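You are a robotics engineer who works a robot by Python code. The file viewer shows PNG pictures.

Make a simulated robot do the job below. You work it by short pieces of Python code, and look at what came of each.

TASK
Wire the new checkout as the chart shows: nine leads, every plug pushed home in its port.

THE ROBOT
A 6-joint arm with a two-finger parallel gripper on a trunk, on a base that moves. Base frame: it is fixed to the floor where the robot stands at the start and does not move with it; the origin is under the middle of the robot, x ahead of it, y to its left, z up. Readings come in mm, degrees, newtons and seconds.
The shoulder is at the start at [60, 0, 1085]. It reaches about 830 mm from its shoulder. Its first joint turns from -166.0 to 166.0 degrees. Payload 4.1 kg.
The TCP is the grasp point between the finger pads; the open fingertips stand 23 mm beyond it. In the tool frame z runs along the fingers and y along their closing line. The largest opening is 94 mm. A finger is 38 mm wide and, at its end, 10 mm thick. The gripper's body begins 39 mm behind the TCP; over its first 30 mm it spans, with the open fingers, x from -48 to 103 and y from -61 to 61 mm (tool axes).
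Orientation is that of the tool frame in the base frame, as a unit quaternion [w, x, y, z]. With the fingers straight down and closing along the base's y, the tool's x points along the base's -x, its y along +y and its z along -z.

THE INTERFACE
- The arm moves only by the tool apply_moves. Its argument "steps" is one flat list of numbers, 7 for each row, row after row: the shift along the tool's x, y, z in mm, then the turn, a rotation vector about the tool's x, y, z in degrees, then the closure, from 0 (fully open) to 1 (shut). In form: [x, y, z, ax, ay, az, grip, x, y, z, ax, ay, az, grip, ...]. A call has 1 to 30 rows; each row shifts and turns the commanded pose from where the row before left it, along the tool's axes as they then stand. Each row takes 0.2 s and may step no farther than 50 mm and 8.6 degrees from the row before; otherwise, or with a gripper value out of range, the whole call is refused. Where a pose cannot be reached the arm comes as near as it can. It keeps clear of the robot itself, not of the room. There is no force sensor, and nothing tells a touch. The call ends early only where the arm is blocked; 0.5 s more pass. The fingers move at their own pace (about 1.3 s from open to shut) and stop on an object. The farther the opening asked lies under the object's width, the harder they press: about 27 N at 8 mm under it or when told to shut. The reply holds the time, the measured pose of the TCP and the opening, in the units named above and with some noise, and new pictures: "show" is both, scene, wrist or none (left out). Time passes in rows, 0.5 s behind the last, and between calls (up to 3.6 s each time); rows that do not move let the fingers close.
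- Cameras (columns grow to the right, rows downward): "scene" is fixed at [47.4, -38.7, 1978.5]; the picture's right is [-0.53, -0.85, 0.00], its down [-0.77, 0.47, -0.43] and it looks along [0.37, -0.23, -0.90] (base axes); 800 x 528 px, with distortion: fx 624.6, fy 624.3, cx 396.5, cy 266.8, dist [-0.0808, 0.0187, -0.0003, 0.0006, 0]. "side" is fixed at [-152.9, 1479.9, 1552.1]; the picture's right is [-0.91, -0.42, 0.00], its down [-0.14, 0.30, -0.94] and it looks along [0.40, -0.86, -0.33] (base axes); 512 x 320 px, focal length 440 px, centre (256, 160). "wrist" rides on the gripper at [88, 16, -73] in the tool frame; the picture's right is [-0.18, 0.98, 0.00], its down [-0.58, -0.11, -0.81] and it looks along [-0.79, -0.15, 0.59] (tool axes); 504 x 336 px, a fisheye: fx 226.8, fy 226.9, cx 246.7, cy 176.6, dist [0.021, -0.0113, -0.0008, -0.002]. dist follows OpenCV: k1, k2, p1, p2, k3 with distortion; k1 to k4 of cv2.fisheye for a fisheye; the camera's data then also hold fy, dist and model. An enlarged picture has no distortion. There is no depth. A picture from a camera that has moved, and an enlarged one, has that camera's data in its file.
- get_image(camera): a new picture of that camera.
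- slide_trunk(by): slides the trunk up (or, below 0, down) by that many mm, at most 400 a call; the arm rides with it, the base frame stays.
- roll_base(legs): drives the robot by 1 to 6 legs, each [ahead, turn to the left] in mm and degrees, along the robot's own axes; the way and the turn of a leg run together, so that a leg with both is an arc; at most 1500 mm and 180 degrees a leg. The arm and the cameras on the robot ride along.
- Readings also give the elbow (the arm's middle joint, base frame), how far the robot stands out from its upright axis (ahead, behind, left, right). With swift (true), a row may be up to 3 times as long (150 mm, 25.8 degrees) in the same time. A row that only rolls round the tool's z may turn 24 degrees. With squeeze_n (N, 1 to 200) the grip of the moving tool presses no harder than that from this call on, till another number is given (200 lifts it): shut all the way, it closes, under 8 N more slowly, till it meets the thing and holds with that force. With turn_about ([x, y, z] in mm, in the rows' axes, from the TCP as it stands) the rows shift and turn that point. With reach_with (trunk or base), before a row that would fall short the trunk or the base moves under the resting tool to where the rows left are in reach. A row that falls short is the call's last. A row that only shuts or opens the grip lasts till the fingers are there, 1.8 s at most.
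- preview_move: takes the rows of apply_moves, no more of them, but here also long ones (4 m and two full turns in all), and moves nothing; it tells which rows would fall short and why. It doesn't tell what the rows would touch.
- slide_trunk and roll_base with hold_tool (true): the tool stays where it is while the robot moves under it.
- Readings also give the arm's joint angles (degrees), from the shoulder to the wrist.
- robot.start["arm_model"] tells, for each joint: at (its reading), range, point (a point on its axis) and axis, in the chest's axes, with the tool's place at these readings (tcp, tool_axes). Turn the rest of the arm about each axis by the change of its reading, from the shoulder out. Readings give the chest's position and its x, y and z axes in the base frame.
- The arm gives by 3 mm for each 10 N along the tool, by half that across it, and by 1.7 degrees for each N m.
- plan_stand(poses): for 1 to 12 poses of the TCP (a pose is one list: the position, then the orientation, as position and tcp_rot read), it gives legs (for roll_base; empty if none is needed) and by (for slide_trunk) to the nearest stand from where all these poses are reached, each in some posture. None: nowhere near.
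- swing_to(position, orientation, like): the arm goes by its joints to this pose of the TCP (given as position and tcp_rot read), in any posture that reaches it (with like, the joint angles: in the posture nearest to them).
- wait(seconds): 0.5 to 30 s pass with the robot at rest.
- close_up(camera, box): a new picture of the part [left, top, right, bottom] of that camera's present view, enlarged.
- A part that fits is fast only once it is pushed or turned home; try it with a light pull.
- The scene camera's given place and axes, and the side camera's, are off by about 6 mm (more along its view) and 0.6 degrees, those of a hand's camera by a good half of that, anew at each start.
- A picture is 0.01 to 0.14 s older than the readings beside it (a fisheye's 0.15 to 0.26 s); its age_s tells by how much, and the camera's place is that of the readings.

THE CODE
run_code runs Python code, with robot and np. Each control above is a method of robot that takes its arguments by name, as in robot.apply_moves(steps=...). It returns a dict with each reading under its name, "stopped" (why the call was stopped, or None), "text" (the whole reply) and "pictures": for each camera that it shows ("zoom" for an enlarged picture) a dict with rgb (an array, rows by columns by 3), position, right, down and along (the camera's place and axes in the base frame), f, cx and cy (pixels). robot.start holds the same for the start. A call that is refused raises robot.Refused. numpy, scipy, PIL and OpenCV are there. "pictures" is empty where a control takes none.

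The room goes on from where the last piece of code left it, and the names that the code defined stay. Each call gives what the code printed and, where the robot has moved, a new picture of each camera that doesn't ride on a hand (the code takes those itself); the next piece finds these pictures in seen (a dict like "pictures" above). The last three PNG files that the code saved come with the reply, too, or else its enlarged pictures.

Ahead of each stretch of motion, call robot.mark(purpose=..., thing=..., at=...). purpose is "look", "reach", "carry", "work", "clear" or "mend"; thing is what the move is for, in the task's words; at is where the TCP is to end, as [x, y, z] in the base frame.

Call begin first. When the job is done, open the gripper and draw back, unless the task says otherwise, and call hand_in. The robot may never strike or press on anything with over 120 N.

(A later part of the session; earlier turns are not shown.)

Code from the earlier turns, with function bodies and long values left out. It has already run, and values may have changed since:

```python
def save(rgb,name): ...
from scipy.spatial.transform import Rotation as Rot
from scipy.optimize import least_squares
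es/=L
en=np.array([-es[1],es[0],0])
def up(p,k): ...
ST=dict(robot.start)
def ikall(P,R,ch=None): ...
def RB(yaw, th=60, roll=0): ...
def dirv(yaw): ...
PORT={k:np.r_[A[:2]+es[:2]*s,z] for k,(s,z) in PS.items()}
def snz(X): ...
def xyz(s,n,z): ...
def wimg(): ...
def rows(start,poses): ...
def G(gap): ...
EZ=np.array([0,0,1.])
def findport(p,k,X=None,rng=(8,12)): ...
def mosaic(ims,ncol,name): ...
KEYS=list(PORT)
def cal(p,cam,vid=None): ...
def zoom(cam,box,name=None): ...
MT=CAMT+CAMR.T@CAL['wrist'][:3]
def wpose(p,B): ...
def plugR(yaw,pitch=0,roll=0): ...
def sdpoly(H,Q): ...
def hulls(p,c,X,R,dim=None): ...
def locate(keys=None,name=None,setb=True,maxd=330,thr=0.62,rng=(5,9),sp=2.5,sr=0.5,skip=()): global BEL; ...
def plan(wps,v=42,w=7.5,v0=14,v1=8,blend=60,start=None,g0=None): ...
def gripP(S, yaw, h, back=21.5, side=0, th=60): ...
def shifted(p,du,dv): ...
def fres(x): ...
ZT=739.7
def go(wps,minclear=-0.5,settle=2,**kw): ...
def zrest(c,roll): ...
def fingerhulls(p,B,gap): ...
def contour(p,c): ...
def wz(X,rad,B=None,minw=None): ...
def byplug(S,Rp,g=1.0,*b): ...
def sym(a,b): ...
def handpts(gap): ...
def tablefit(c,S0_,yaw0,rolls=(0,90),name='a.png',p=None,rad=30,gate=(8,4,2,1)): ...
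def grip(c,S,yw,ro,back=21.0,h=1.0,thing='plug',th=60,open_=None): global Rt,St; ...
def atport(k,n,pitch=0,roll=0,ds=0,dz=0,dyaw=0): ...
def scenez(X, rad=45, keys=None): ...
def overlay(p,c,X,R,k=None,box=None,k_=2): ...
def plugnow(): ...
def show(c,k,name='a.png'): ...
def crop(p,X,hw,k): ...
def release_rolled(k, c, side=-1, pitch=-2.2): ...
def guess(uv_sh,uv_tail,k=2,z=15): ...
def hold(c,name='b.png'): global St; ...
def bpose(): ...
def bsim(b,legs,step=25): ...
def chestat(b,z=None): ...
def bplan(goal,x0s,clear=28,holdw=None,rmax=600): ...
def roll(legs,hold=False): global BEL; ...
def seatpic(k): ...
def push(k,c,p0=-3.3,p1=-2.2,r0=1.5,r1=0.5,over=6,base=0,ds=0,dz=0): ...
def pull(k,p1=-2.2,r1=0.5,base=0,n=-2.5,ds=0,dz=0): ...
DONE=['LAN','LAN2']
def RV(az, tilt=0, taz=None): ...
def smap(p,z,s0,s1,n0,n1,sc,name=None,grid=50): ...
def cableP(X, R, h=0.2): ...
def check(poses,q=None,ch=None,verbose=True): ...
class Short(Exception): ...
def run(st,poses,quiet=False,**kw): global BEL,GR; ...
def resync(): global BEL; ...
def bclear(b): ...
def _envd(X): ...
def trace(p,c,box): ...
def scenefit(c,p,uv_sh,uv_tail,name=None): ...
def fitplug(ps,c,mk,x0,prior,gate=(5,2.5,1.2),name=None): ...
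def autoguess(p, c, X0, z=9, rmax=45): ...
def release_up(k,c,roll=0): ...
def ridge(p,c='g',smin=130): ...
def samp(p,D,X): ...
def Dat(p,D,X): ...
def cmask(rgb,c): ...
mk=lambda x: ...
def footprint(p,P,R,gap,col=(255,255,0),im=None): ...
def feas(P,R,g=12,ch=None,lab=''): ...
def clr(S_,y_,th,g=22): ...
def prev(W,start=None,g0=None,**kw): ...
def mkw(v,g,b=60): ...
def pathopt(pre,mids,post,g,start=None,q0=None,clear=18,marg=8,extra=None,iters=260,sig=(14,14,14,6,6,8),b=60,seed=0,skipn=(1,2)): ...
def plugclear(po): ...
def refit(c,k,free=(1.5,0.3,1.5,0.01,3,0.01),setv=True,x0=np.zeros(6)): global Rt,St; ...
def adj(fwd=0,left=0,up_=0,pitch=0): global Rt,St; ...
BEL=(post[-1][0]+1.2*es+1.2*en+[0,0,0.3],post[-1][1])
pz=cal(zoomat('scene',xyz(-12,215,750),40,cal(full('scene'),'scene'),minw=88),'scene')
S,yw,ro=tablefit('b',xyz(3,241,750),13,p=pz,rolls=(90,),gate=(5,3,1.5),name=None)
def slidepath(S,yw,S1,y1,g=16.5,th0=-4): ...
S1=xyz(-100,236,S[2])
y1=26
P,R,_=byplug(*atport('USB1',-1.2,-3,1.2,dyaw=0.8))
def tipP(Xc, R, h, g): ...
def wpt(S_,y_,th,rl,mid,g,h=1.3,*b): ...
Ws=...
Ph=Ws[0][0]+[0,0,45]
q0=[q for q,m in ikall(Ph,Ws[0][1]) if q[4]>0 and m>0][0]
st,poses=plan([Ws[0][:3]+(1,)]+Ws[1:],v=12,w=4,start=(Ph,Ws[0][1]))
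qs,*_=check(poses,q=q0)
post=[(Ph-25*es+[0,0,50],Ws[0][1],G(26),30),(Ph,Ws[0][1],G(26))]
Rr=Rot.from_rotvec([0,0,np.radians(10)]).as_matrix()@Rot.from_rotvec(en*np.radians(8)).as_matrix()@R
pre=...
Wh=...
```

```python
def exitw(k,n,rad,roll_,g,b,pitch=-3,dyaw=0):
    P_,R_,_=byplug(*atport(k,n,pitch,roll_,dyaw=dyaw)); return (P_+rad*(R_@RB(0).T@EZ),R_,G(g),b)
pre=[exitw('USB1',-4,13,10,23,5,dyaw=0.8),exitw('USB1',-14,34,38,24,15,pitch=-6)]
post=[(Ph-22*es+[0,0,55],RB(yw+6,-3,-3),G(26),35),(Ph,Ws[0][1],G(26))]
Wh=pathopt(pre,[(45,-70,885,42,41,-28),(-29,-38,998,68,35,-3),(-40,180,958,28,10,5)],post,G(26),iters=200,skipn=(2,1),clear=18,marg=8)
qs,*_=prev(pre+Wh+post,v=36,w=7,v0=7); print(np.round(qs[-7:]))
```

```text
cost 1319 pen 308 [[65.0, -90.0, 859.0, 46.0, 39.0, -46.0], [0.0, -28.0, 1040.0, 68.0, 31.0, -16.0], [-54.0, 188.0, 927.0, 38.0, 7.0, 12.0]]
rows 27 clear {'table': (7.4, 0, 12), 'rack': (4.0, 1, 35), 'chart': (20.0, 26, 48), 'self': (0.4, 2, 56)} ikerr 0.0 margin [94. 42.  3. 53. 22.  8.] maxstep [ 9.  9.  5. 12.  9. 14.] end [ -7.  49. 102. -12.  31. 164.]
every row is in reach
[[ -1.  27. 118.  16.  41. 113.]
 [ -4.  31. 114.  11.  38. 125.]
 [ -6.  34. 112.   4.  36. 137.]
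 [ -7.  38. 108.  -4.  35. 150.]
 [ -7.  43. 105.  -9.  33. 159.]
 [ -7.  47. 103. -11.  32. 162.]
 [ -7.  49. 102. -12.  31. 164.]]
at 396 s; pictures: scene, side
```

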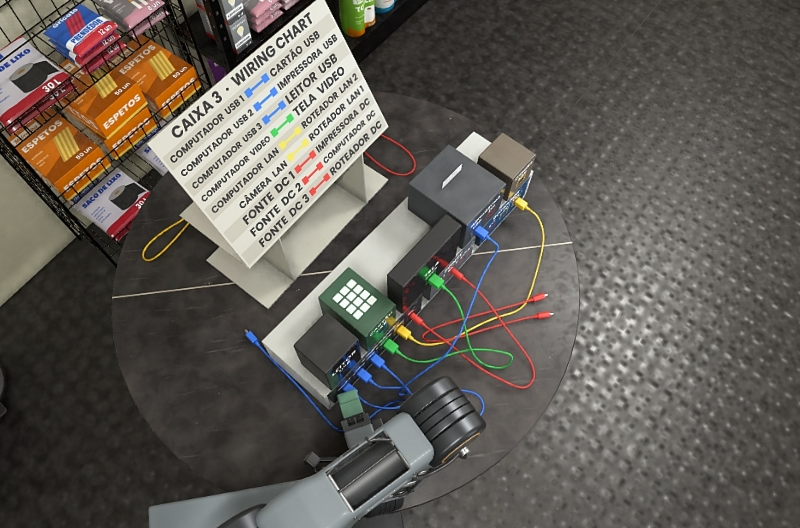

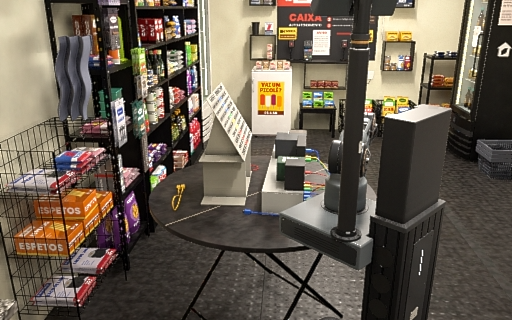

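```python
for dy in (4,7,10):
  for n_,rad,rl in ((-12,30,38),(-14,28,50),(-10,26,30)):
    w=exitw('USB1',n_,rad,rl,24,15,pitch=-5,dyaw=dy); feas(w[0],w[1],24,lab=str((dy,n_,rad,rl)))
```

```text
(4, -12, 30, 38) [ 67.  57. 141. 105.  70. -78.] margin 6 {'rack': 10.1, 'self': 14.6}
(4, -14, 28, 50) [ 65.  52. 141. 101.  64. -60.] margin 6 {'rack': 11.0, 'self': 26.2}
(4, -10, 26, 30) [ 67.  62. 140. 105.  75. -88.] margin 7 {'table': 37.4, 'rack': 9.1, 'self': 14.9}
(7, -12, 30, 38) [ 67.  57. 140. 100.  69. -76.] margin 7 {'rack': 11.7, 'self': 20.1}
(7, -14, 28, 50) [ 65.  51. 139.  97.  63. -59.] margin 8 {'rack': 11.9, 'self': 31.5}
(7, -10, 26, 30) [ 68.  61. 138. 101.  73. -86.] margin 9 {'table': 37.4, 'rack': 10.8, 'self': 22.1}
(10, -12, 30, 38) [ 68.  56. 138.  96.  68. -74.] margin 9 {'rack': 13.3, 'self': 26.9}
(10, -14, 28, 50) [ 66.  51. 137.  93.  62. -57.] margin 10 {'rack': 12.9, 'self': 37.7}
(10, -10, 26, 30) [ 68.  61. 137.  98.  72. -84.] margin 10 {'table': 37.4, 'rack': 12.6, 'self': 18.9}
at 396 s; pictures: none, as the robot has not moved
```

```python
pre=[exitw('USB1',-4,13,10,23,5,dyaw=3),exitw('USB1',-14,32,42,24,15,pitch=-5,dyaw=10)]
Wh=pathopt(pre,[(35,-62,890,45,42,-25),(-25,-25,1005,68,35,-3),(-50,185,940,34,8,8)],post,G(26),iters=200,skipn=(3,1),clear=18,marg=8)
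qs,*_=prev(pre+Wh+post,v=36,w=7,v0=6)
st,poses=plan(pre+Wh+post,v=36,w=7,v0=6); assert 'every row' in robot.preview_move(steps=rows(BEL,poses))['text']
robot.mark(purpose='clear',thing='let go of the plug in COMPUTADOR USB1',at=list(pre[1][0]))
run(BEL,[(P,R,G(14)),(P,R,G(22))],quiet=True)
robot.mark(purpose='reach',thing='free plug of the blue lead from USB1',at=list(Ph))
go(pre+Wh+post,v=36,w=7,v0=6,minclear=-1)
resync(); save(wimg()['rgb'],'w.png')
S2,yw2,ro=tablefit('b',S,yw,rad=40,rolls=(90,)); print(snz(S2),yw2,ro)
m=smap(cal(zoom('scene',[200,200,600,500]),'scene'),ZT+3,-120,360,-300,120,2,'h.png')
```

```text
cost 1022 pen 58 [[25.0, -74.0, 891.0, 53.0, 45.0, -32.0], [-35.0, -37.0, 996.0, 64.0, 39.0, -2.0], [-40.0, 193.0, 924.0, 34.0, 4.0, 11.0]]
rows 27 clear {'table': (7.3, 0, 12), 'rack': (4.5, 0, 35), 'chart': (20.0, 26, 48), 'self': (13.2, 1, 56)} ikerr 0.0 margin [96. 42.  8. 58. 22.  8.] maxstep [ 9.  7.  6. 10.  6. 15.] end [ -7.  49. 102. -12.  31. 164.]
every row is in reach
rows 27 clear {'table': (7.3, 0, 12), 'rack': (2.6, 0, 35), 'chart': (20.0, 26, 48), 'self': (11.7, 1, 56)} ikerr 0.0 margin [96. 42.  8. 58. 22.  8.] maxstep [ 9.  7.  6. 10.  6. 15.] end [ -7.  49. 102. -12.  31. 164.]
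aim [584.55  -0.88 811.79] off [-1.11 -1.84 -0.34] rot 0.57 gap 26.1 q [ -6.4  48.8 101.7 -11.7  31.7 162.8] t 402.6
roll 90 [591.78  -3.03  11.67] err 0.15 252
[  4.86 240.96 748.55] 11.670694623139795 90
at 403 s; pictures: scene, side, w.png, a.png, h.png
```

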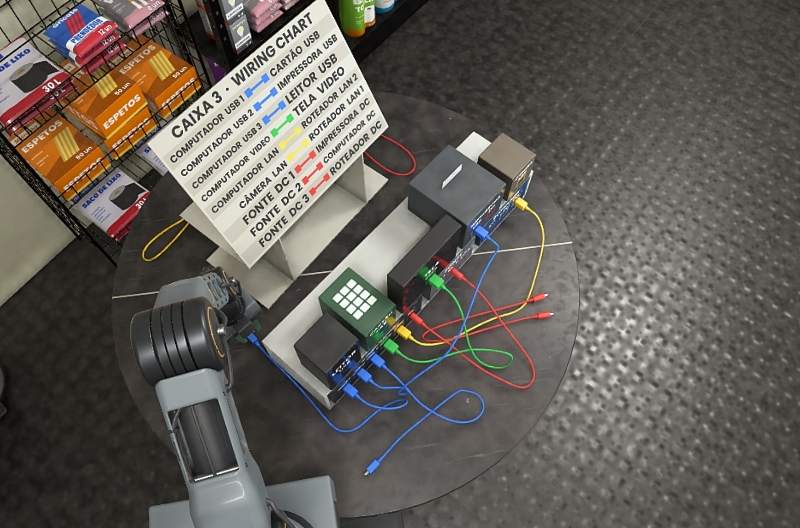

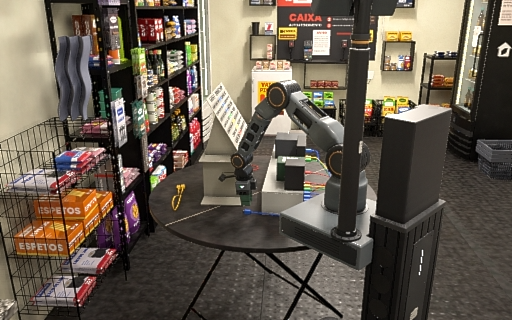

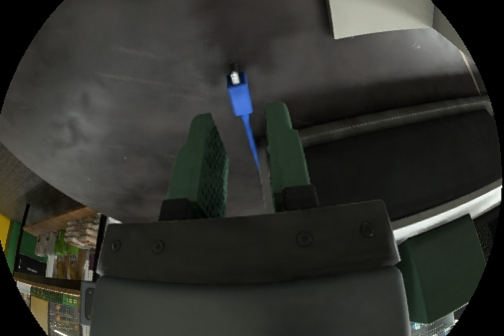

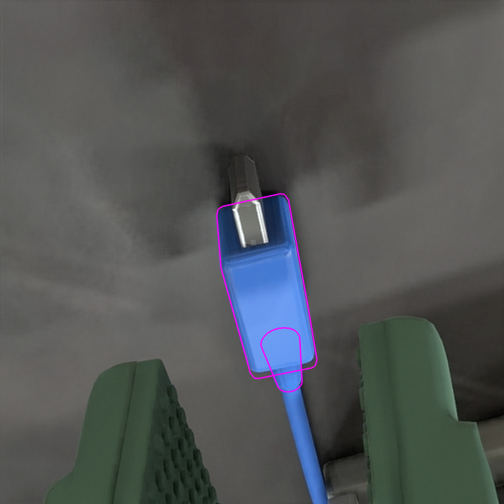

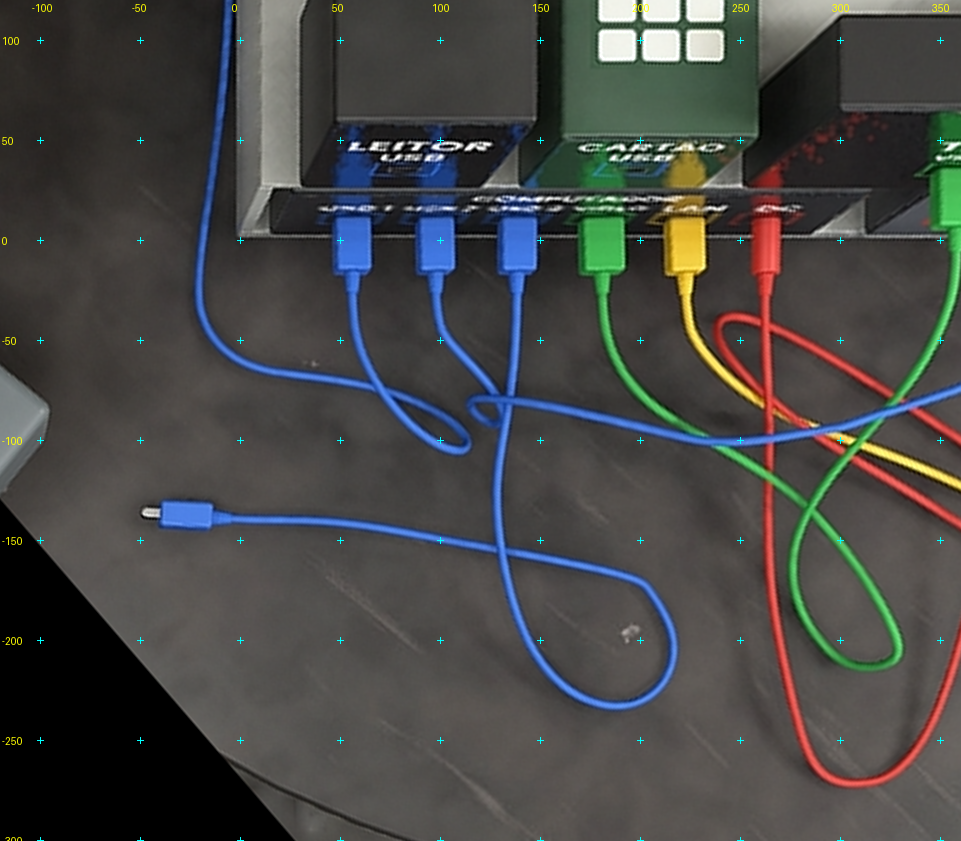

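```python
S,yw=S2,yw2
w0=wpt(S-0.8*es,yw+1,-4,-5,8,23,1.2)
Ws=[wpt(S+(S1-S)*0.35,20,-2,-3,9,16.5,1.5,15),wpt(S+(S1-S)*0.75,33,14,0,10,16.5,1.6,25),wpt(S1,35,36,0,10.5,16.5,1.9,30),wpt(S1,y1,60,0,12,18.5,1.6)]
robot.mark(purpose='reach',thing='free plug of the blue lead from USB1',at=list(Ws[-1][0]))
go([(w0[0]+[0,0,22],w0[1],G(24),8),w0],v=12,v0=8,v1=3,settle=0)
run(BEL,[(BEL[0],BEL[1],G(16.5))]*2,quiet=True)
go(Ws,v=13,w=4.2,v0=4,v1=4,settle=2)
resync(); S,yw,ro=tablefit('b',S1,y1,rolls=(90,),gate=(6,4,2.5,1.5)); print(snz(S),yw,'ahead of low corner',(S-(BEL[0]+BEL[1]@[-19,0,23]))@dirv(y1),'low corner',(BEL[0]+BEL[1]@[-19,0,23])[2]-ZT)
```

```text
rows 5 clear {'table': (1.2, 4, 9), 'rack': (14.4, 4, 50), 'chart': (22.4, 0, 56)} ikerr 0.0 margin [157.  63.  46. 150.  84.   6.] maxstep [0. 2. 1. 1. 1. 1.] end [ -7.  55.  99. -14.  28. 166.]
aim [584.86  -1.72 766.95] off [0.27 1.24 1.58] rot 0.09 gap 23.1 q [ -6.8  55.5  98.6 -13.5  28.  165.7] t 404.8
rows 21 clear {'table': (0.9, 16, 1), 'rack': (12.4, 1, 50), 'chart': (28.2, 0, 56)} ikerr 0.0 margin [155.  55.  18.  31.  47.   8.] maxstep [ 1.  2.  3. 26.  5. 28.] end [  5.  63. 129. 133.  68. -10.]
aim [526.21  81.26 769.25] off [0.77 0.68 0.12] rot 0.34 gap 18.3 q [  4.4  62.6 128.8 133.5  67.6  -9.6] t 410.1
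roll 90 [555.75  99.07  26.93] err 0.62 151
[-103.37  237.98  748.55] 26.931731894615012 ahead of low corner 23.37642549370065 low corner 1.289243147248385
at 410 s; pictures: scene, side, a.png
```

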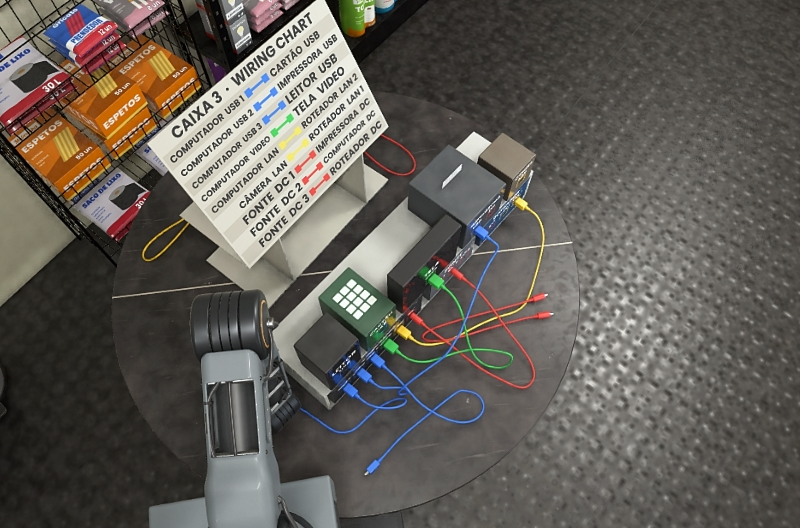

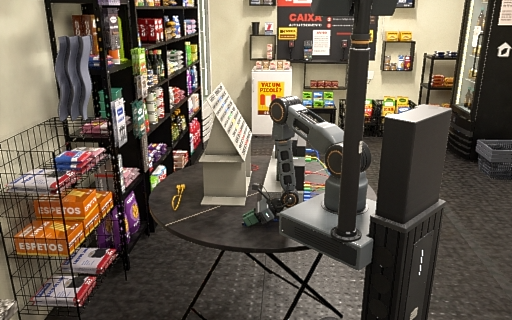

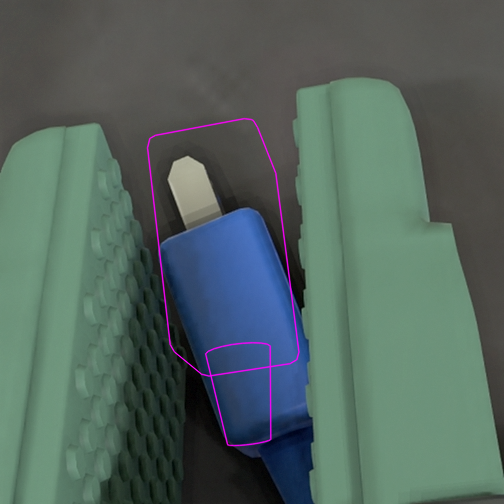

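```python
S,yw,ro=tablefit('b',S1-10*dirv(y1),y1+14,rolls=(90,),gate=(5,3,2,1)); print(snz(S),yw)
for d in(-12,-10,-8): print(d,clr(S-15*dirv(yw)+15*dirv(yw+d),yw+d,60))
```

```text
roll 90 [545.15  94.46  39.59] err 0.20 235
[-102.23  226.48  748.55] 39.59070315068164
-12 (21, 18)
-10 (15, 19)
-8 (9, 20)
at 410 s; pictures: a.png
```

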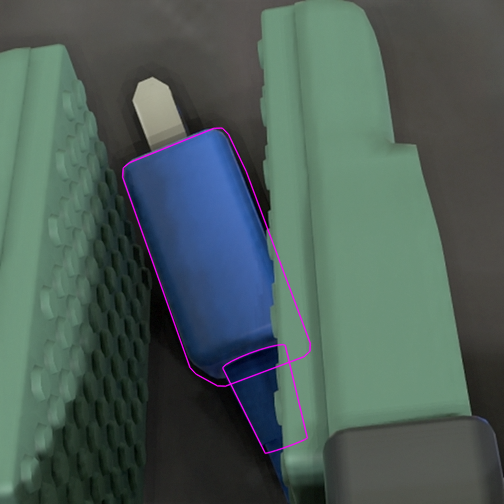

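```python
yg=yw-10; Sg=S-15*dirv(yw)+15*dirv(yg); Pg=gripP(Sg,yg,0.8,21.8)
go([(Pg,RB(yg),G(22))],v=4,w=3,v0=2,v1=2,settle=0)
run(BEL,[(BEL[0],BEL[1],1.0)]*2)
St=BEL[1].T@(Sg-BEL[0]); St[1]=0; Rt=RB(0).T@plugR(0,0,90)
hold('b'); St[1]=0; print(St)
k='CARTAO'
pre=[(BEL[0]+[0,0,50]-4*es,BEL[1],1.0,25)]
post=[byplug(*atport(k,-52,-3,14,dz=14,ds=-12,dyaw=8),1.0,22),byplug(*atport(k,-16,0,0))]
Wh=pathopt(pre,[(-81,184,946,39,50,8),(-50,-8,1006,77,48,-15),(60,-100,940,53,48,-51)],post,1.0,iters=200,skipn=(2,2),clear=22,marg=9,extra=plugclear)
_=prev(pre+Wh+post,v=30,w=7,v0=7,v1=4)
```

```text
rows 4 clear {'table': (0.8, 3, 0), 'rack': (15.0, 3, 56)} ikerr 0.0 margin [156.  55.  18.  32.  48. 162.] maxstep [1. 0. 0. 2. 0. 0.] end [  8.  63. 128. 127.  66. -10.]
aim [518.62  76.4  768.45] off [1.02 0.69 0.8 ] rot 0.07 gap 21.5 q [  7.4  62.6 128.1 126.9  66.1 -10. ] t 411.4
aim [518.62  76.4  768.45] off [1.02 0.72 0.81] rot 0.07 gap 11.8 q [  7.4  62.6 128.1 126.9  66.1 -10. ] t 412.6
in hand: fwd,left,up,yaw,pitch,roll [-0.83 -0.33 -0.15 -0.    0.    0.  ] err 0.20 196 shoulder [ 31.39  -0.33 -20.05]
[-1.67  0.   37.21]
cost 940 pen 47 [[-92.0, 171.0, 938.0, 49.0, 48.0, 6.0], [-36.0, 18.0, 1007.0, 78.0, 48.0, -21.0], [48.0, -105.0, 957.0, 53.0, 44.0, -55.0]]
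rows 26 clear {'table': (13.1, 0, 0), 'rack': (15.2, 3, 56)} ikerr 0.0 margin [90. 58.  9. 37. 24. 80.] maxstep [ 6.  8.  4. 13.  6. 11.] end [ 63.  58. 124. 108.  91. -92.]
every row is in reach
at 413 s; pictures: scene, side, b.png
```

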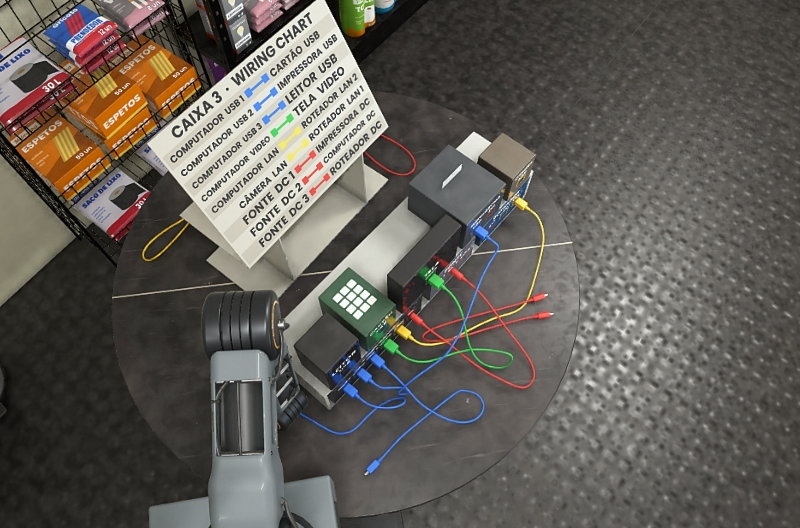

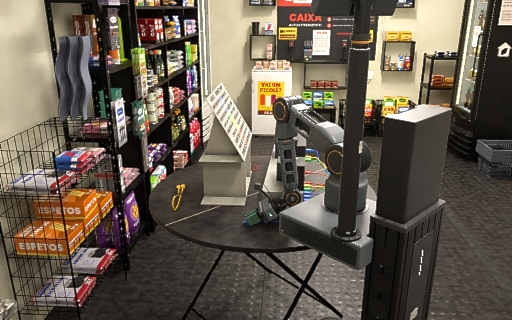

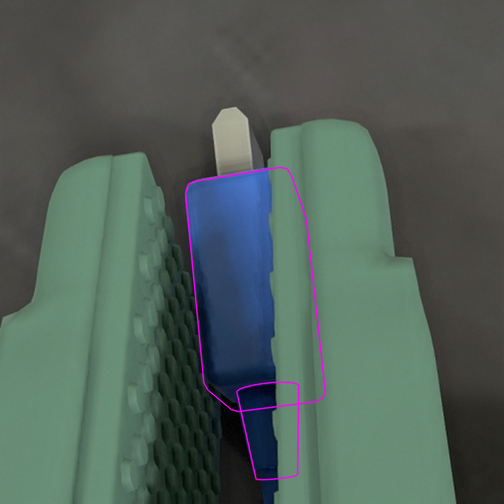

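```python
adj(0.4,0.0,-1.0,0.5)
robot.mark(purpose='carry',thing='blue plug to CARTAO USB',at=list(post[-1][0]))
go(pre+Wh+post,v=30,w=7,v0=7,v1=4)
locate(skip=DONE+['DC1'],rng=(9,14)); locate(skip=DONE+['DC1']); x_,_=refit('b',k); adj(-0.3); show('b',k)
```

```text
rows 26 clear {'table': (13.1, 0, 0), 'rack': (15.2, 3, 56)} ikerr 0.0 margin [90. 58.  9. 37. 24. 80.] maxstep [ 6.  8.  4. 13.  6. 11.] end [ 63.  58. 124. 108.  91. -92.]
aim [ 358.39 -218.88  881.04] off [ 1.68 -0.62  1.46] rot 0.33 gap 11.8 q [ 62.7  57.8 123.7 108.7  90.7 -91.8] t 418.3
too few ports 1
too few ports 1
refit fwd,left,up,yaw,pitch,roll [ 0.25 -0.4   0.56  0.    0.44  0.  ] err 0.17 344
shoulder from port s,n,z [  0.44 -15.65   0.4 ] scene reg [[0.5, 1.7], [0.5, 1.8]]
at 418 s; pictures: scene, side, a.png
```

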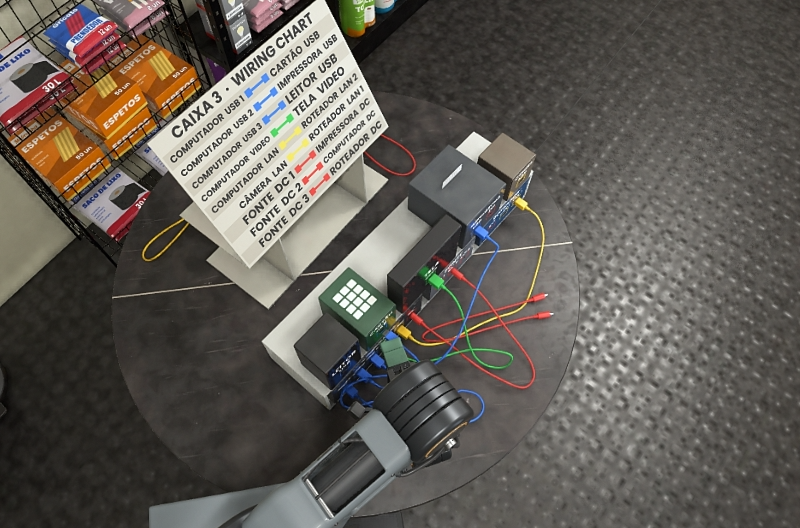

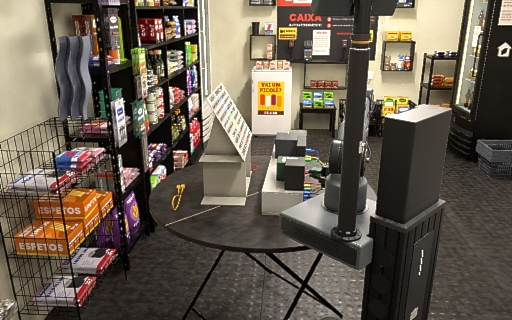

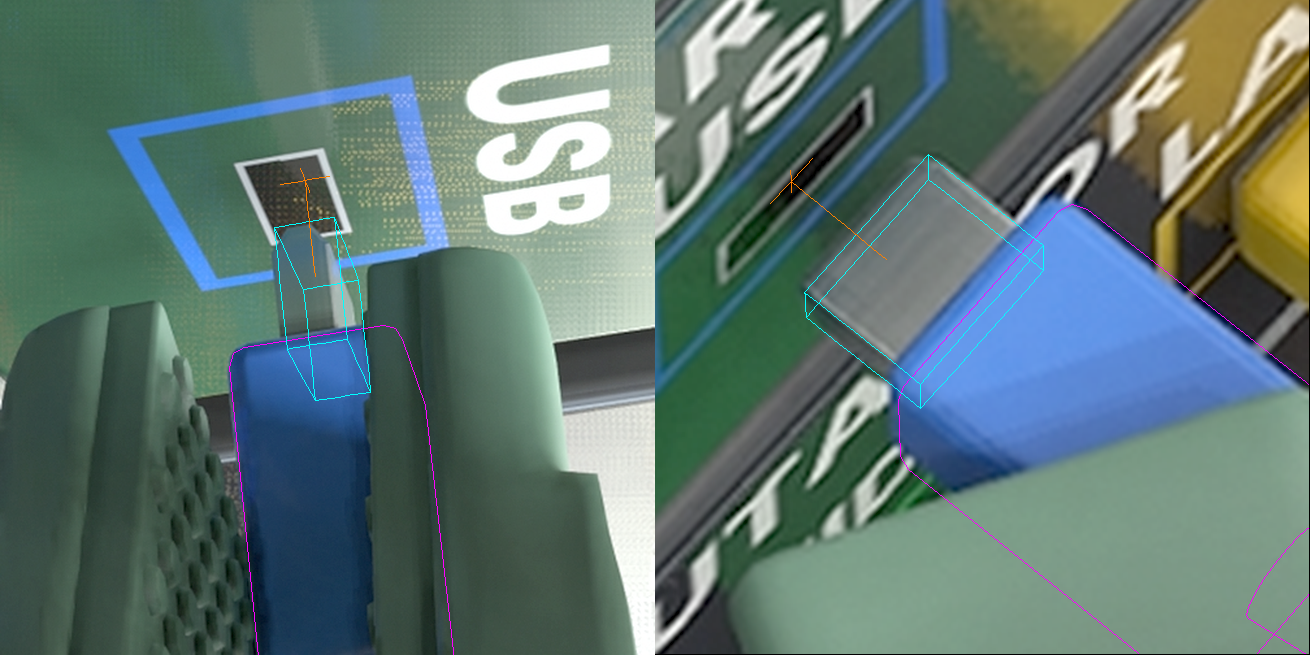

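```python
def joint(c,k,skip=None):
    global BEL,St,Rt
    Lv=RB(0).T; X,R=plugnow(); obs=[]
    pf=wpose(wimg(),BEL)
    for k_ in KEYS:
        d=PORT[k_]-pf['position']
        if k_ in (DONE if skip is None else skip) or np.linalg.norm(d)>330 or d@en/np.linalg.norm(d)<0.13: continue
        try: p=wz(PORT[k_],28)
        except robot.Refused: p=None
        if p is None: continue
        Xf,sc,im=findport(p,k_,rng=(9,12))
        if Xf is not None and sc>0.68: obs.append((k_,(Xf-p['position'])/np.linalg.norm(Xf-p['position'])))
    pw=wz(X+R@[-8,0,0],26); ps=up(scenez(X),2); ps['hide']=fingerhulls(ps,BEL,ST['finger_gap'])
    Qw,Qs=contour(pw,c),contour(ps,c); cam=pw['position']
    def model(x):
        a,b=St+Lv@x[3:6],Lv@plugR(0,x[6],0)@Lv.T@Rt; return BEL[0]+BEL[1]@a,BEL[1]@b,a,b
    def dist(p,Q,X,R): return (np.min([sdpoly(H,Q) for H in hulls(p,c,X,R,None)],0)+0.3)*np.linalg.norm(X-p['position'])/p['f']-0.1
    x=np.zeros(7)
    for g in(2.2,1.4,0.9,0.6):
        X,R,_,_=model(x); qw=Qw[np.abs(dist(pw,Qw,X,R))<g]; qs=Qs[np.abs(dist(ps,Qs,X+x[:3],R))<g]; kk=max(g/4,0.25)
        def f(x):
            X,R,_,_=model(x); d=np.r_[dist(pw,qw,X,R)*np.sqrt(60/len(qw)),dist(ps,qs,X+x[:3],R)*np.sqrt(60/len(qs))]
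            r=[np.cross(u,PORT[k_]-cam-x[:3])/(0.06 if k_==k else 0.004*np.linalg.norm(PORT[k_]-cam)) for k_,u in obs]
            return np.r_[np.sign(d)*kk*np.sqrt(np.log1p((d/kk)**2))/0.4,np.ravel(r),x/[2.5,2.5,2.5,1,0.3,1,3]]
        x=x+least_squares(lambda dx:f(x+dx),np.zeros(7),method='lm',diff_step=1e-3).x
    _,_,St,Rt=model(x); BEL=(BEL[0]+x[:3],BEL[1])
    print('joint',[o[0] for o in obs],'hand s,n,z',np.array([x[:3]@es,x[:3]@en,x[2]]),'plug fwd,left,up,pitch',x[3:],len(qw),len(qs),'St',RB(0)@St)
adj(0.05,0.4,-0.56,-0.44)
joint('b',k); joint('b',k); show('b',k)
```

```text
joint ['CARTAO'] hand s,n,z [-1.59  0.25  1.23] plug fwd,left,up,pitch [ 0.67 -0.25 -0.55  0.67] 208 173 St [ 32.46  -0.25 -21.61]
joint ['CARTAO'] hand s,n,z [-0.28 -0.07 -0.  ] plug fwd,left,up,pitch [ 0.14  0.06 -0.28  0.04] 208 175 St [ 32.61  -0.2  -21.88]
shoulder from port s,n,z [ -0.03 -14.61   1.43] scene reg [[0.5, 1.7], [0.5, 1.9]]
at 418 s; pictures: a.png
```

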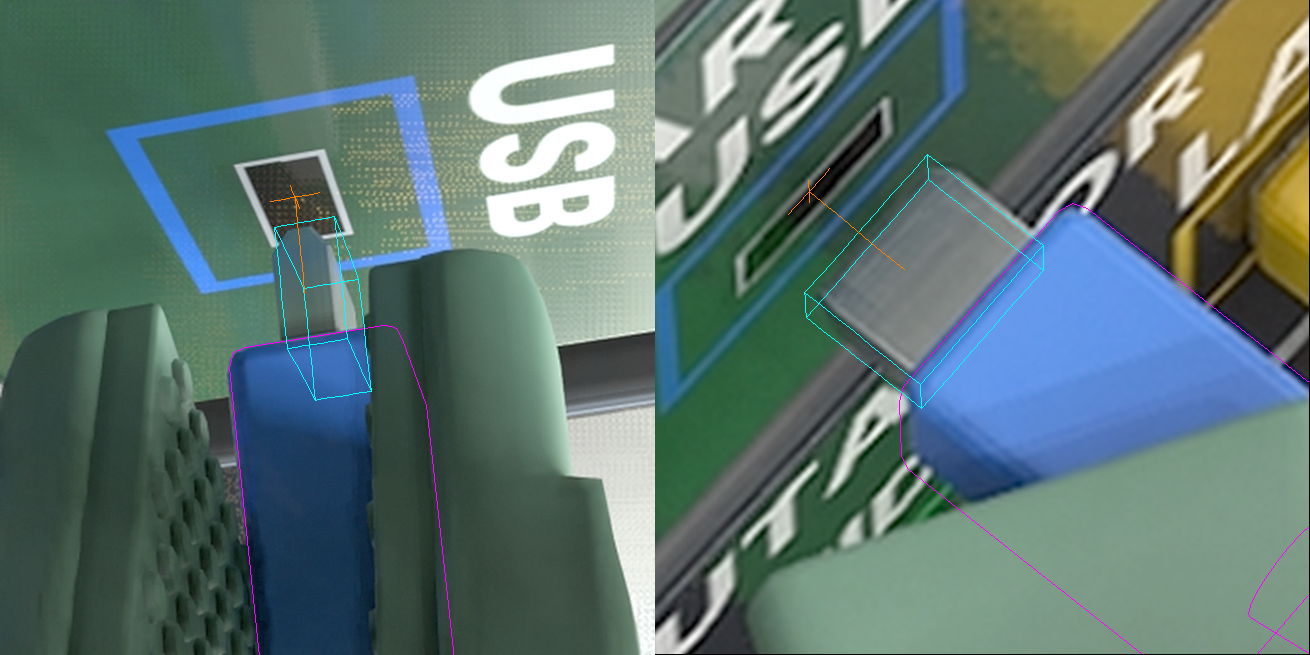

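```python
adj(-0.3,0.2)
a,b=push(k,'b',0,0,0,0,over=6)
c_,d_=pull(k,0,0,n=-3)
mosaic([a,b,c_,d_],2,'a.png'); save(wimg()['rgb'],'w.png')
```

```text
rows 8 clear {'rack': (-3.7, 7, 9)} ikerr 0.0 margin [101.  60.  22.  50.  24.  79.] maxstep [1. 0. 0. 1. 0. 0.] end [ 59.  58. 125. 114.  91. -93.]
aim [ 378.13 -209.89  881.04] off [-4.7  -3.23  0.83] rot 0.61 gap 11.8 q [ 59.4  58.1 125.1 113.6  91.6 -93.1] t 420.4
lag s,n,z -1.5095410493802788 -5.240497138564612 1.0284497102267096
rows 4 clear {'rack': (-1.1, 0, 9)} ikerr 0.0 margin [104.  60.  22.  50.  24.  79.] maxstep [0. 0. 0. 0. 0. 0.] end [ 60.  58. 125. 113.  91. -93.]
aim [ 369.57 -212.65  881.04] off [ 3.41 -1.26  1.02] rot 0.65 gap 11.8 q [ 60.1  57.9 124.5 112.1  91.1 -92.5] t 421.7
came back by 0.0793525786359118
at 422 s; pictures: scene, side, a.png, w.png
```

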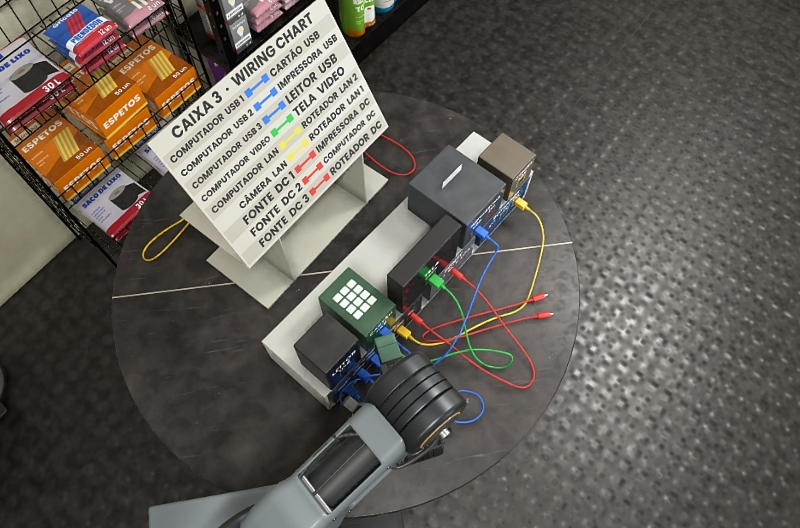

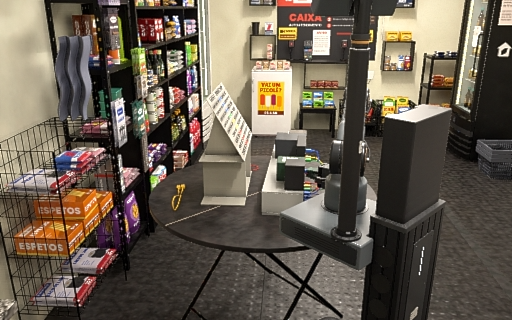

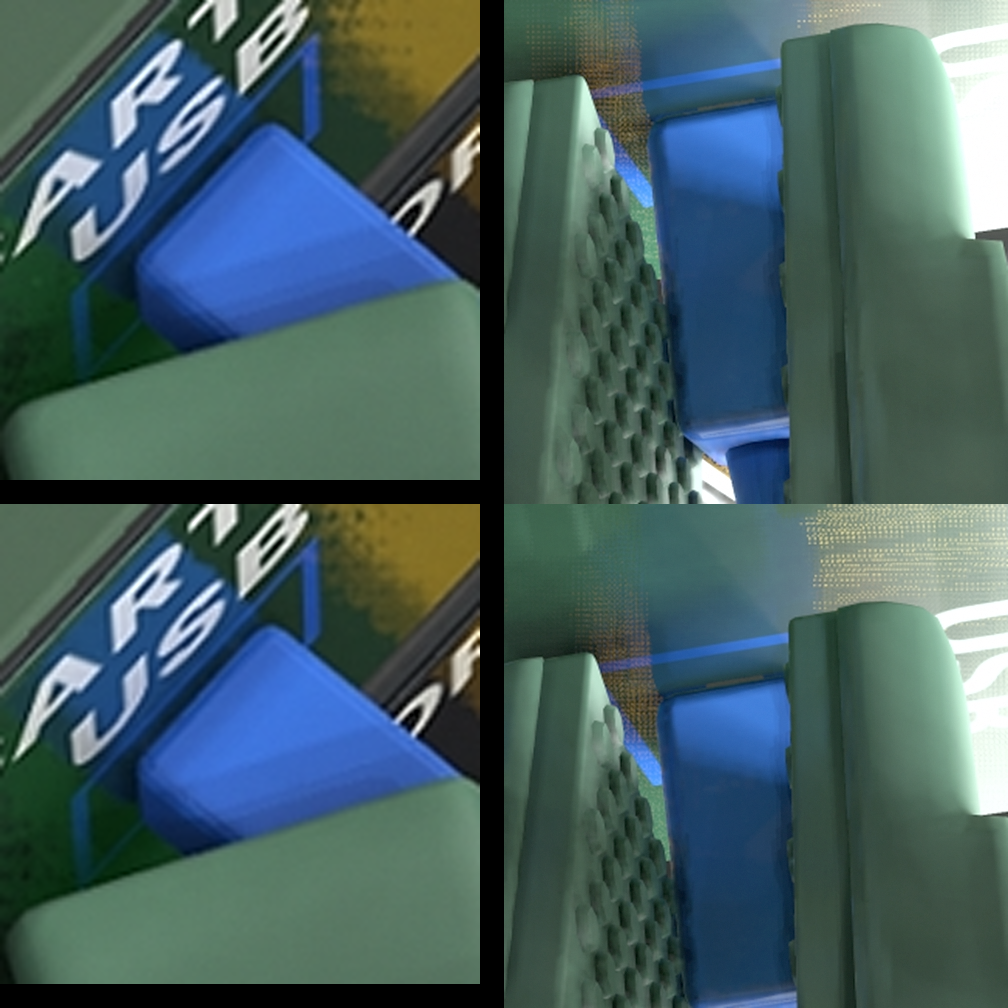

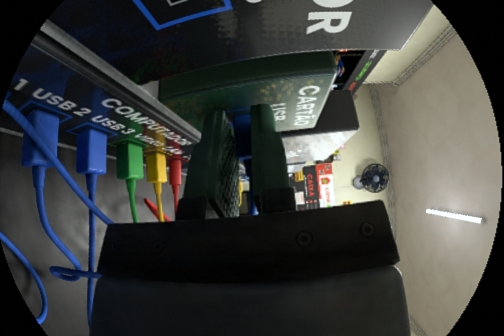

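```python
DONE.append('CARTAO')
S=xyz(-40,-136,ZT+9); yw=106; Ph=gripP(S,yw,42,21)
W=release_rolled('CARTAO','b',side=-1,pitch=0)
W+=[(W[0][0]-12*es-35*en+[0,0,30],RB(30,55,-75),G(24),25),(xyz(40,-125,900),RB(75,52,-25),G(26),50),(Ph,RB(yw),G(28))]
_=prev(W,v=36,w=8,v0=7)
robot.mark(purpose='reach',thing='free plug of the blue lead from USB3',at=list(Ph))
go(W,v=36,w=8,v0=7,minclear=-1)
resync(); save(wimg()['rgb'],'w.png')
S,yw,ro=tablefit('b',S,yw,rad=40); print(snz(S),yw,ro)
save(zoom('scene',[290,310,500,490])['rgb'],'g.png')
```

```text
rows 18 clear {'table': (42.0, 17, 0), 'rack': (10.6, 0, 9), 'self': (53.8, 17, 34)} ikerr 0.0 margin [92. 60. 17. 53. 23. 78.] maxstep [ 4.  5.  3.  8.  5. 10.] end [ 52.  58. 108.   1.  74.   0.]
every row is in reach
rows 18 clear {'table': (42.0, 17, 0), 'rack': (10.6, 0, 9), 'self': (53.8, 17, 34)} ikerr 0.0 margin [92. 60. 17. 53. 23. 78.] maxstep [ 4.  5.  3.  8.  5. 10.] end [ 52.  58. 108.   1.  74.   0.]
aim [ 227.89 -106.16  809.65] off [ 1.08 -2.98 -0.95] rot 0.46 gap 28.0 q [ 51.7  58.5 107.5   1.2  73.6   0.3] t 427.3
roll 0 [214.18 -77.71 108.78] err 0.35 259
roll 90 [217.79 -78.08 104.59] err 0.23 351
[ -38.42 -138.03  748.55] 104.58705341955383 90
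at 427 s; pictures: scene, side, w.png, a.png, g.png
```

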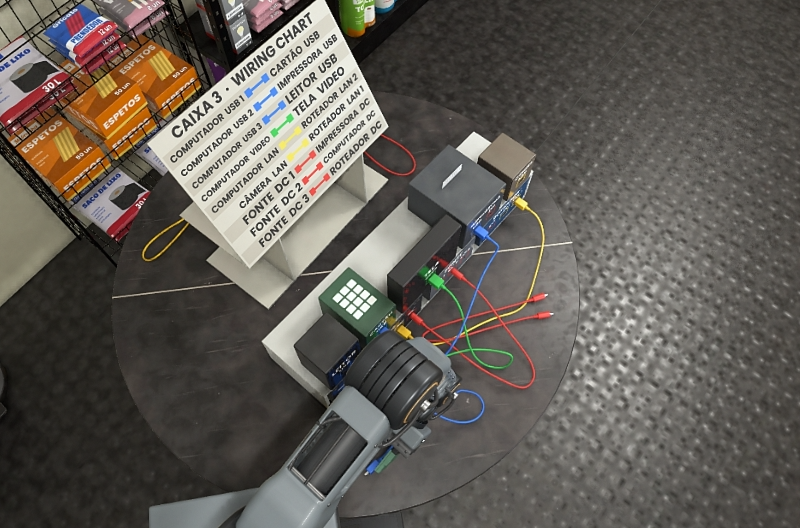

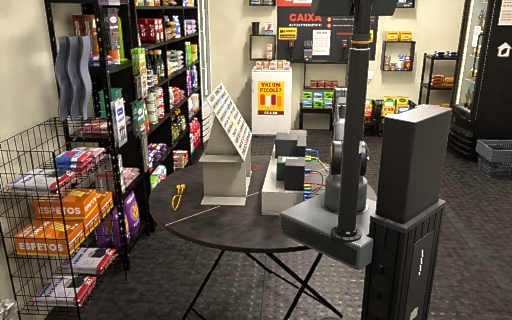

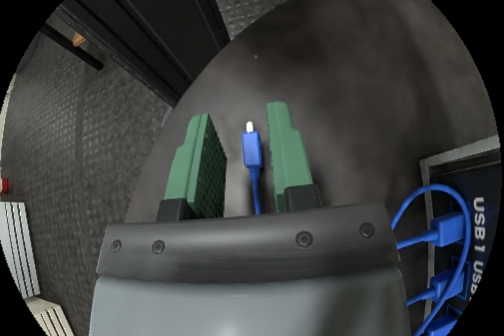

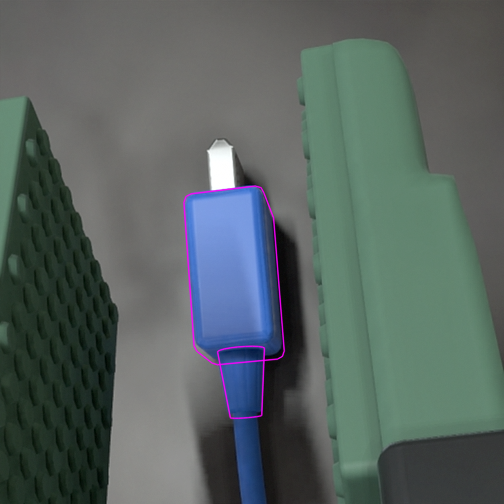

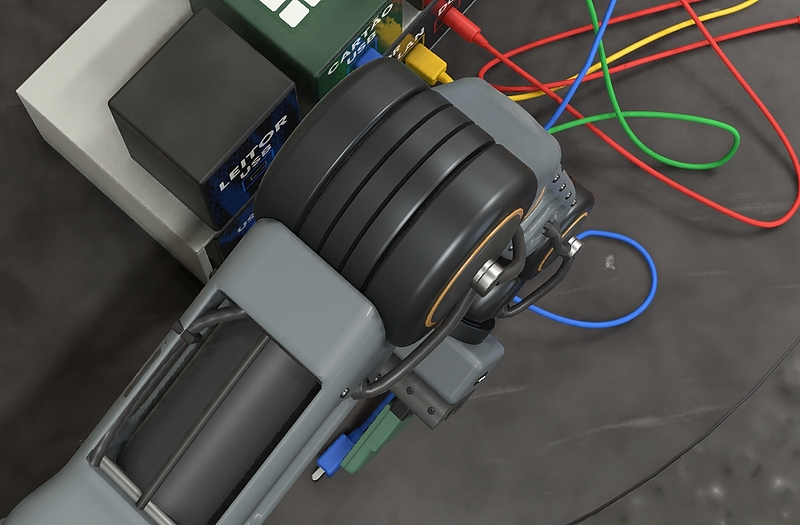

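```python
grip('b',S,yw,90,back=21.5,h=0.8,thing='free plug of the blue lead from USB3',open_=23)
hold('b'); St[1]=0; adj(0.5,0,-1.0,0.5); print(St)
k='LEITOR'
pre=[(BEL[0]+[0,0,40]+6*es,BEL[1],1.0,20)]
post=[byplug(*atport(k,-30,-2,14,dz=6,ds=3,dyaw=9),1.0,12),byplug(*atport(k,-15,0,0))]
Wh=pathopt(pre,[(25,-95,890,62,55,-45)],post,1.0,iters=150,skipn=(2,2),clear=20,marg=7,extra=plugclear)
_=prev(pre+Wh+post,v=28,w=7,v0=7,v1=4)
```

```text
rows 5 clear {'table': (0.8, 4, 0)} ikerr 0.0 margin [111.  52.  41. 162.  42. 172.] maxstep [0. 2. 1. 0. 1. 0.] end [ 53.  66. 103.   2.  71.   0.]
aim [ 225.82 -108.97  768.45] off [1.   0.8  0.16] rot 0.40 gap 23.0 q [ 52.8  65.7 103.    2.   71.4   0.2] t 428.8
aim [ 225.82 -108.97  768.45] off [0.93 0.72 0.09] rot 0.39 gap 11.8 q [ 52.8  65.7 103.    2.   71.4   0.2] t 429.7
in hand: fwd,left,up,yaw,pitch,roll [ 0.22 -0.32 -0.13 -0.   -0.    0.  ] err 0.24 220 shoulder [ 32.14  -0.32 -20.04]
[-1.9   0.   38.79]
cost 645 pen 17 [[44.0, -72.0, 883.0, 63.0, 40.0, -55.0]]
rows 21 clear {'table': (12.8, 0, 0), 'rack': (18.0, 20, 8), 'self': (14.0, 17, 52)} ikerr 0.0 margin [92. 54.  7. 61. 20. 63.] maxstep [2. 4. 2. 7. 5. 9.] end [  68.   60.  140.  103.   95. -109.]
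every row is in reach
at 430 s; pictures: scene, side, b.png
```

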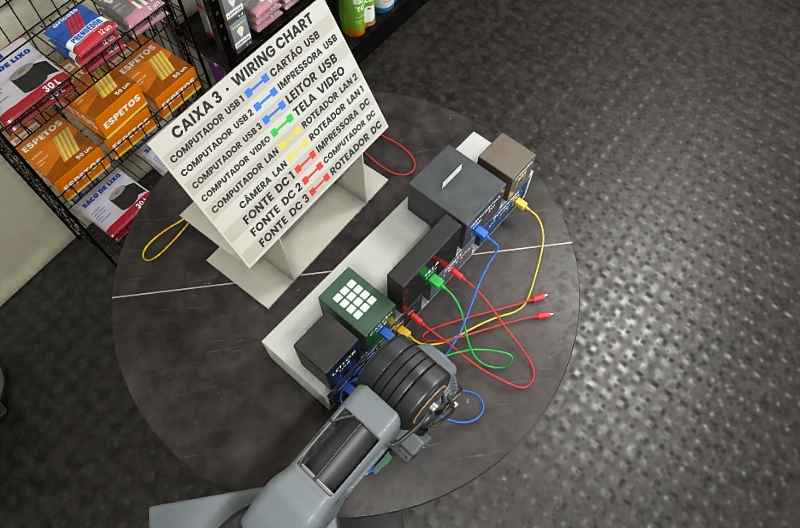

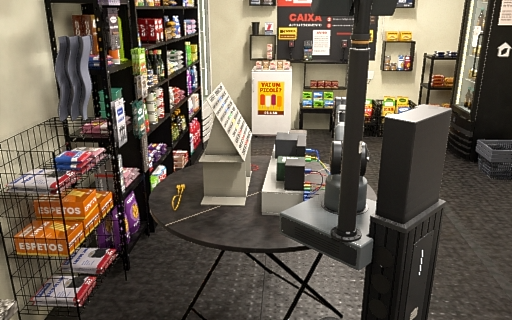

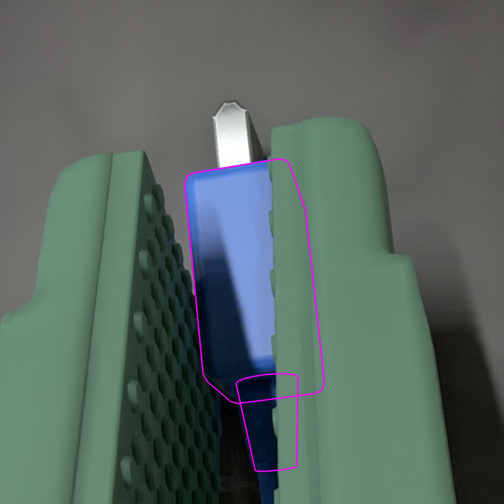

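```python
robot.mark(purpose='carry',thing='blue plug to LEITOR USB',at=list(post[-1][0]))
go(pre+Wh+post,v=28,w=7,v0=7,v1=4)
joint('b',k); joint('b',k); show('b',k); save(wimg()['rgb'],'w.png')
```

```text
rows 21 clear {'table': (12.8, 0, 0), 'rack': (18.0, 20, 8), 'self': (14.0, 17, 52)} ikerr 0.0 margin [92. 54.  7. 61. 20. 63.] maxstep [2. 4. 2. 7. 5. 9.] end [  68.   60.  140.  103.   95. -109.]
aim [ 327.23 -122.41  881.04] off [ 0.02 -0.    0.77] rot 0.46 gap 11.8 q [  68.2   59.4  140.   103.4   94.5 -108.6] t 434.4
joint ['LEITOR'] hand s,n,z [-3.19 -0.87  0.59] plug fwd,left,up,pitch [ 0.48  0.   -0.58  0.97] 216 118 St [ 33.12   0.   -21.62]
joint ['LEITOR'] hand s,n,z [-0.46 -0.27  0.09] plug fwd,left,up,pitch [ 0.13 -0.    0.01  0.66] 213 136 St [ 33.25  -0.   -21.62]
shoulder from port s,n,z [ -3.07 -15.54   0.68] scene reg []
at 434 s; pictures: scene, side, a.png, w.png
```

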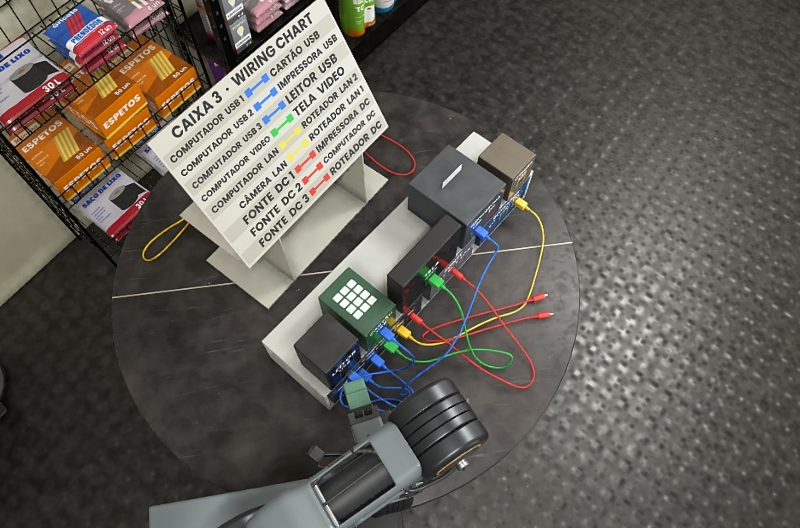

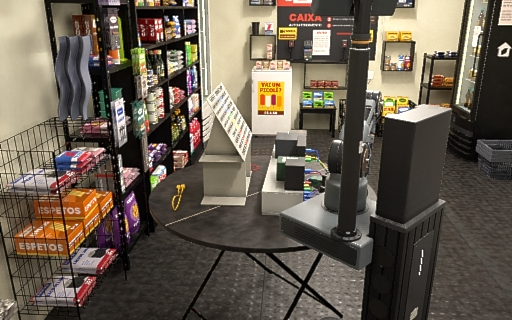

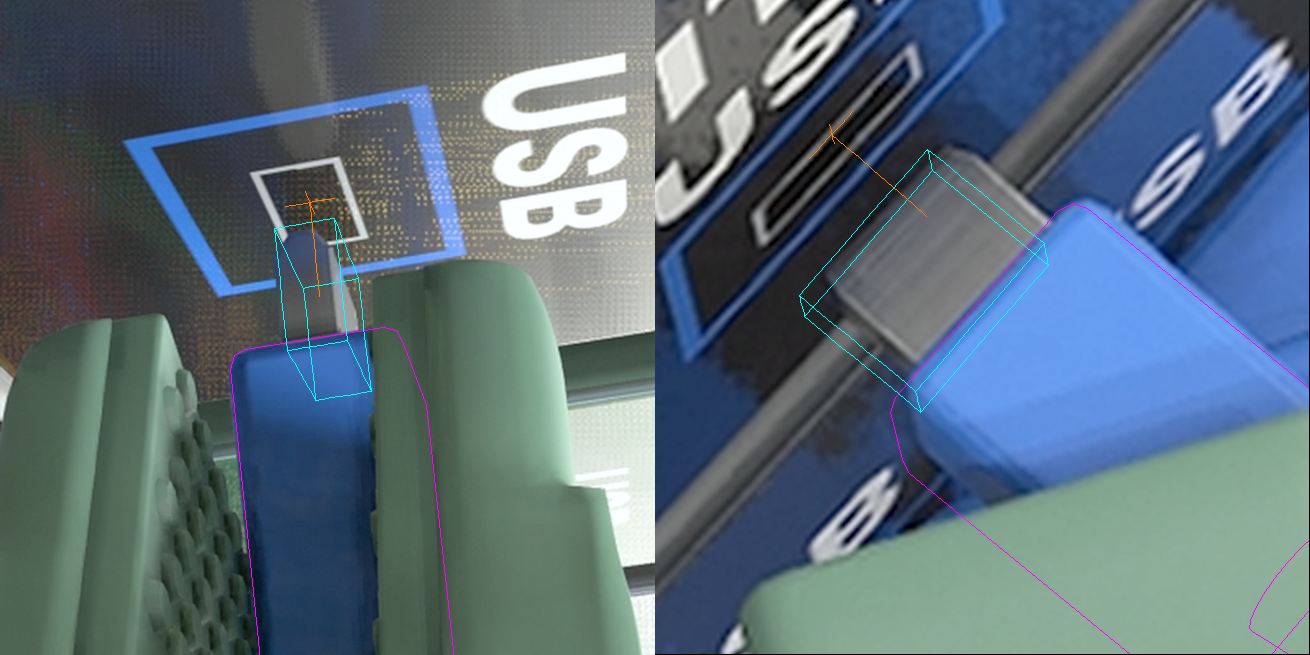

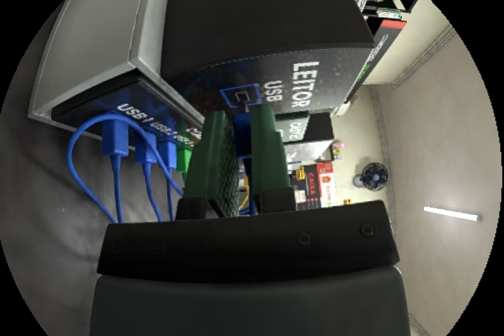

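```python
_scenez=scenez
def scenez(X,rad=45,keys=None):
    p=_scenez(X,rad,keys)
    if len(p['reg'])==0: p=shifted(p,0.5,2.0); p['reg']=np.array([[9,9]])
    return p
adj(-0.4,0,0.3,-1.0)
cam=BEL[0]+BEL[1]@MT; u=PORT[k]-cam; u/=u@es; BEL=(BEL[0]+2.0*u,BEL[1]); print(u@en,u[2])
show('b',k)
```

```text
0.4996160584228062 -0.13622529666788993
shoulder from port s,n,z [ -1.38 -14.94   0.41] scene reg [[9, 9]]
at 434 s; pictures: a.png
```

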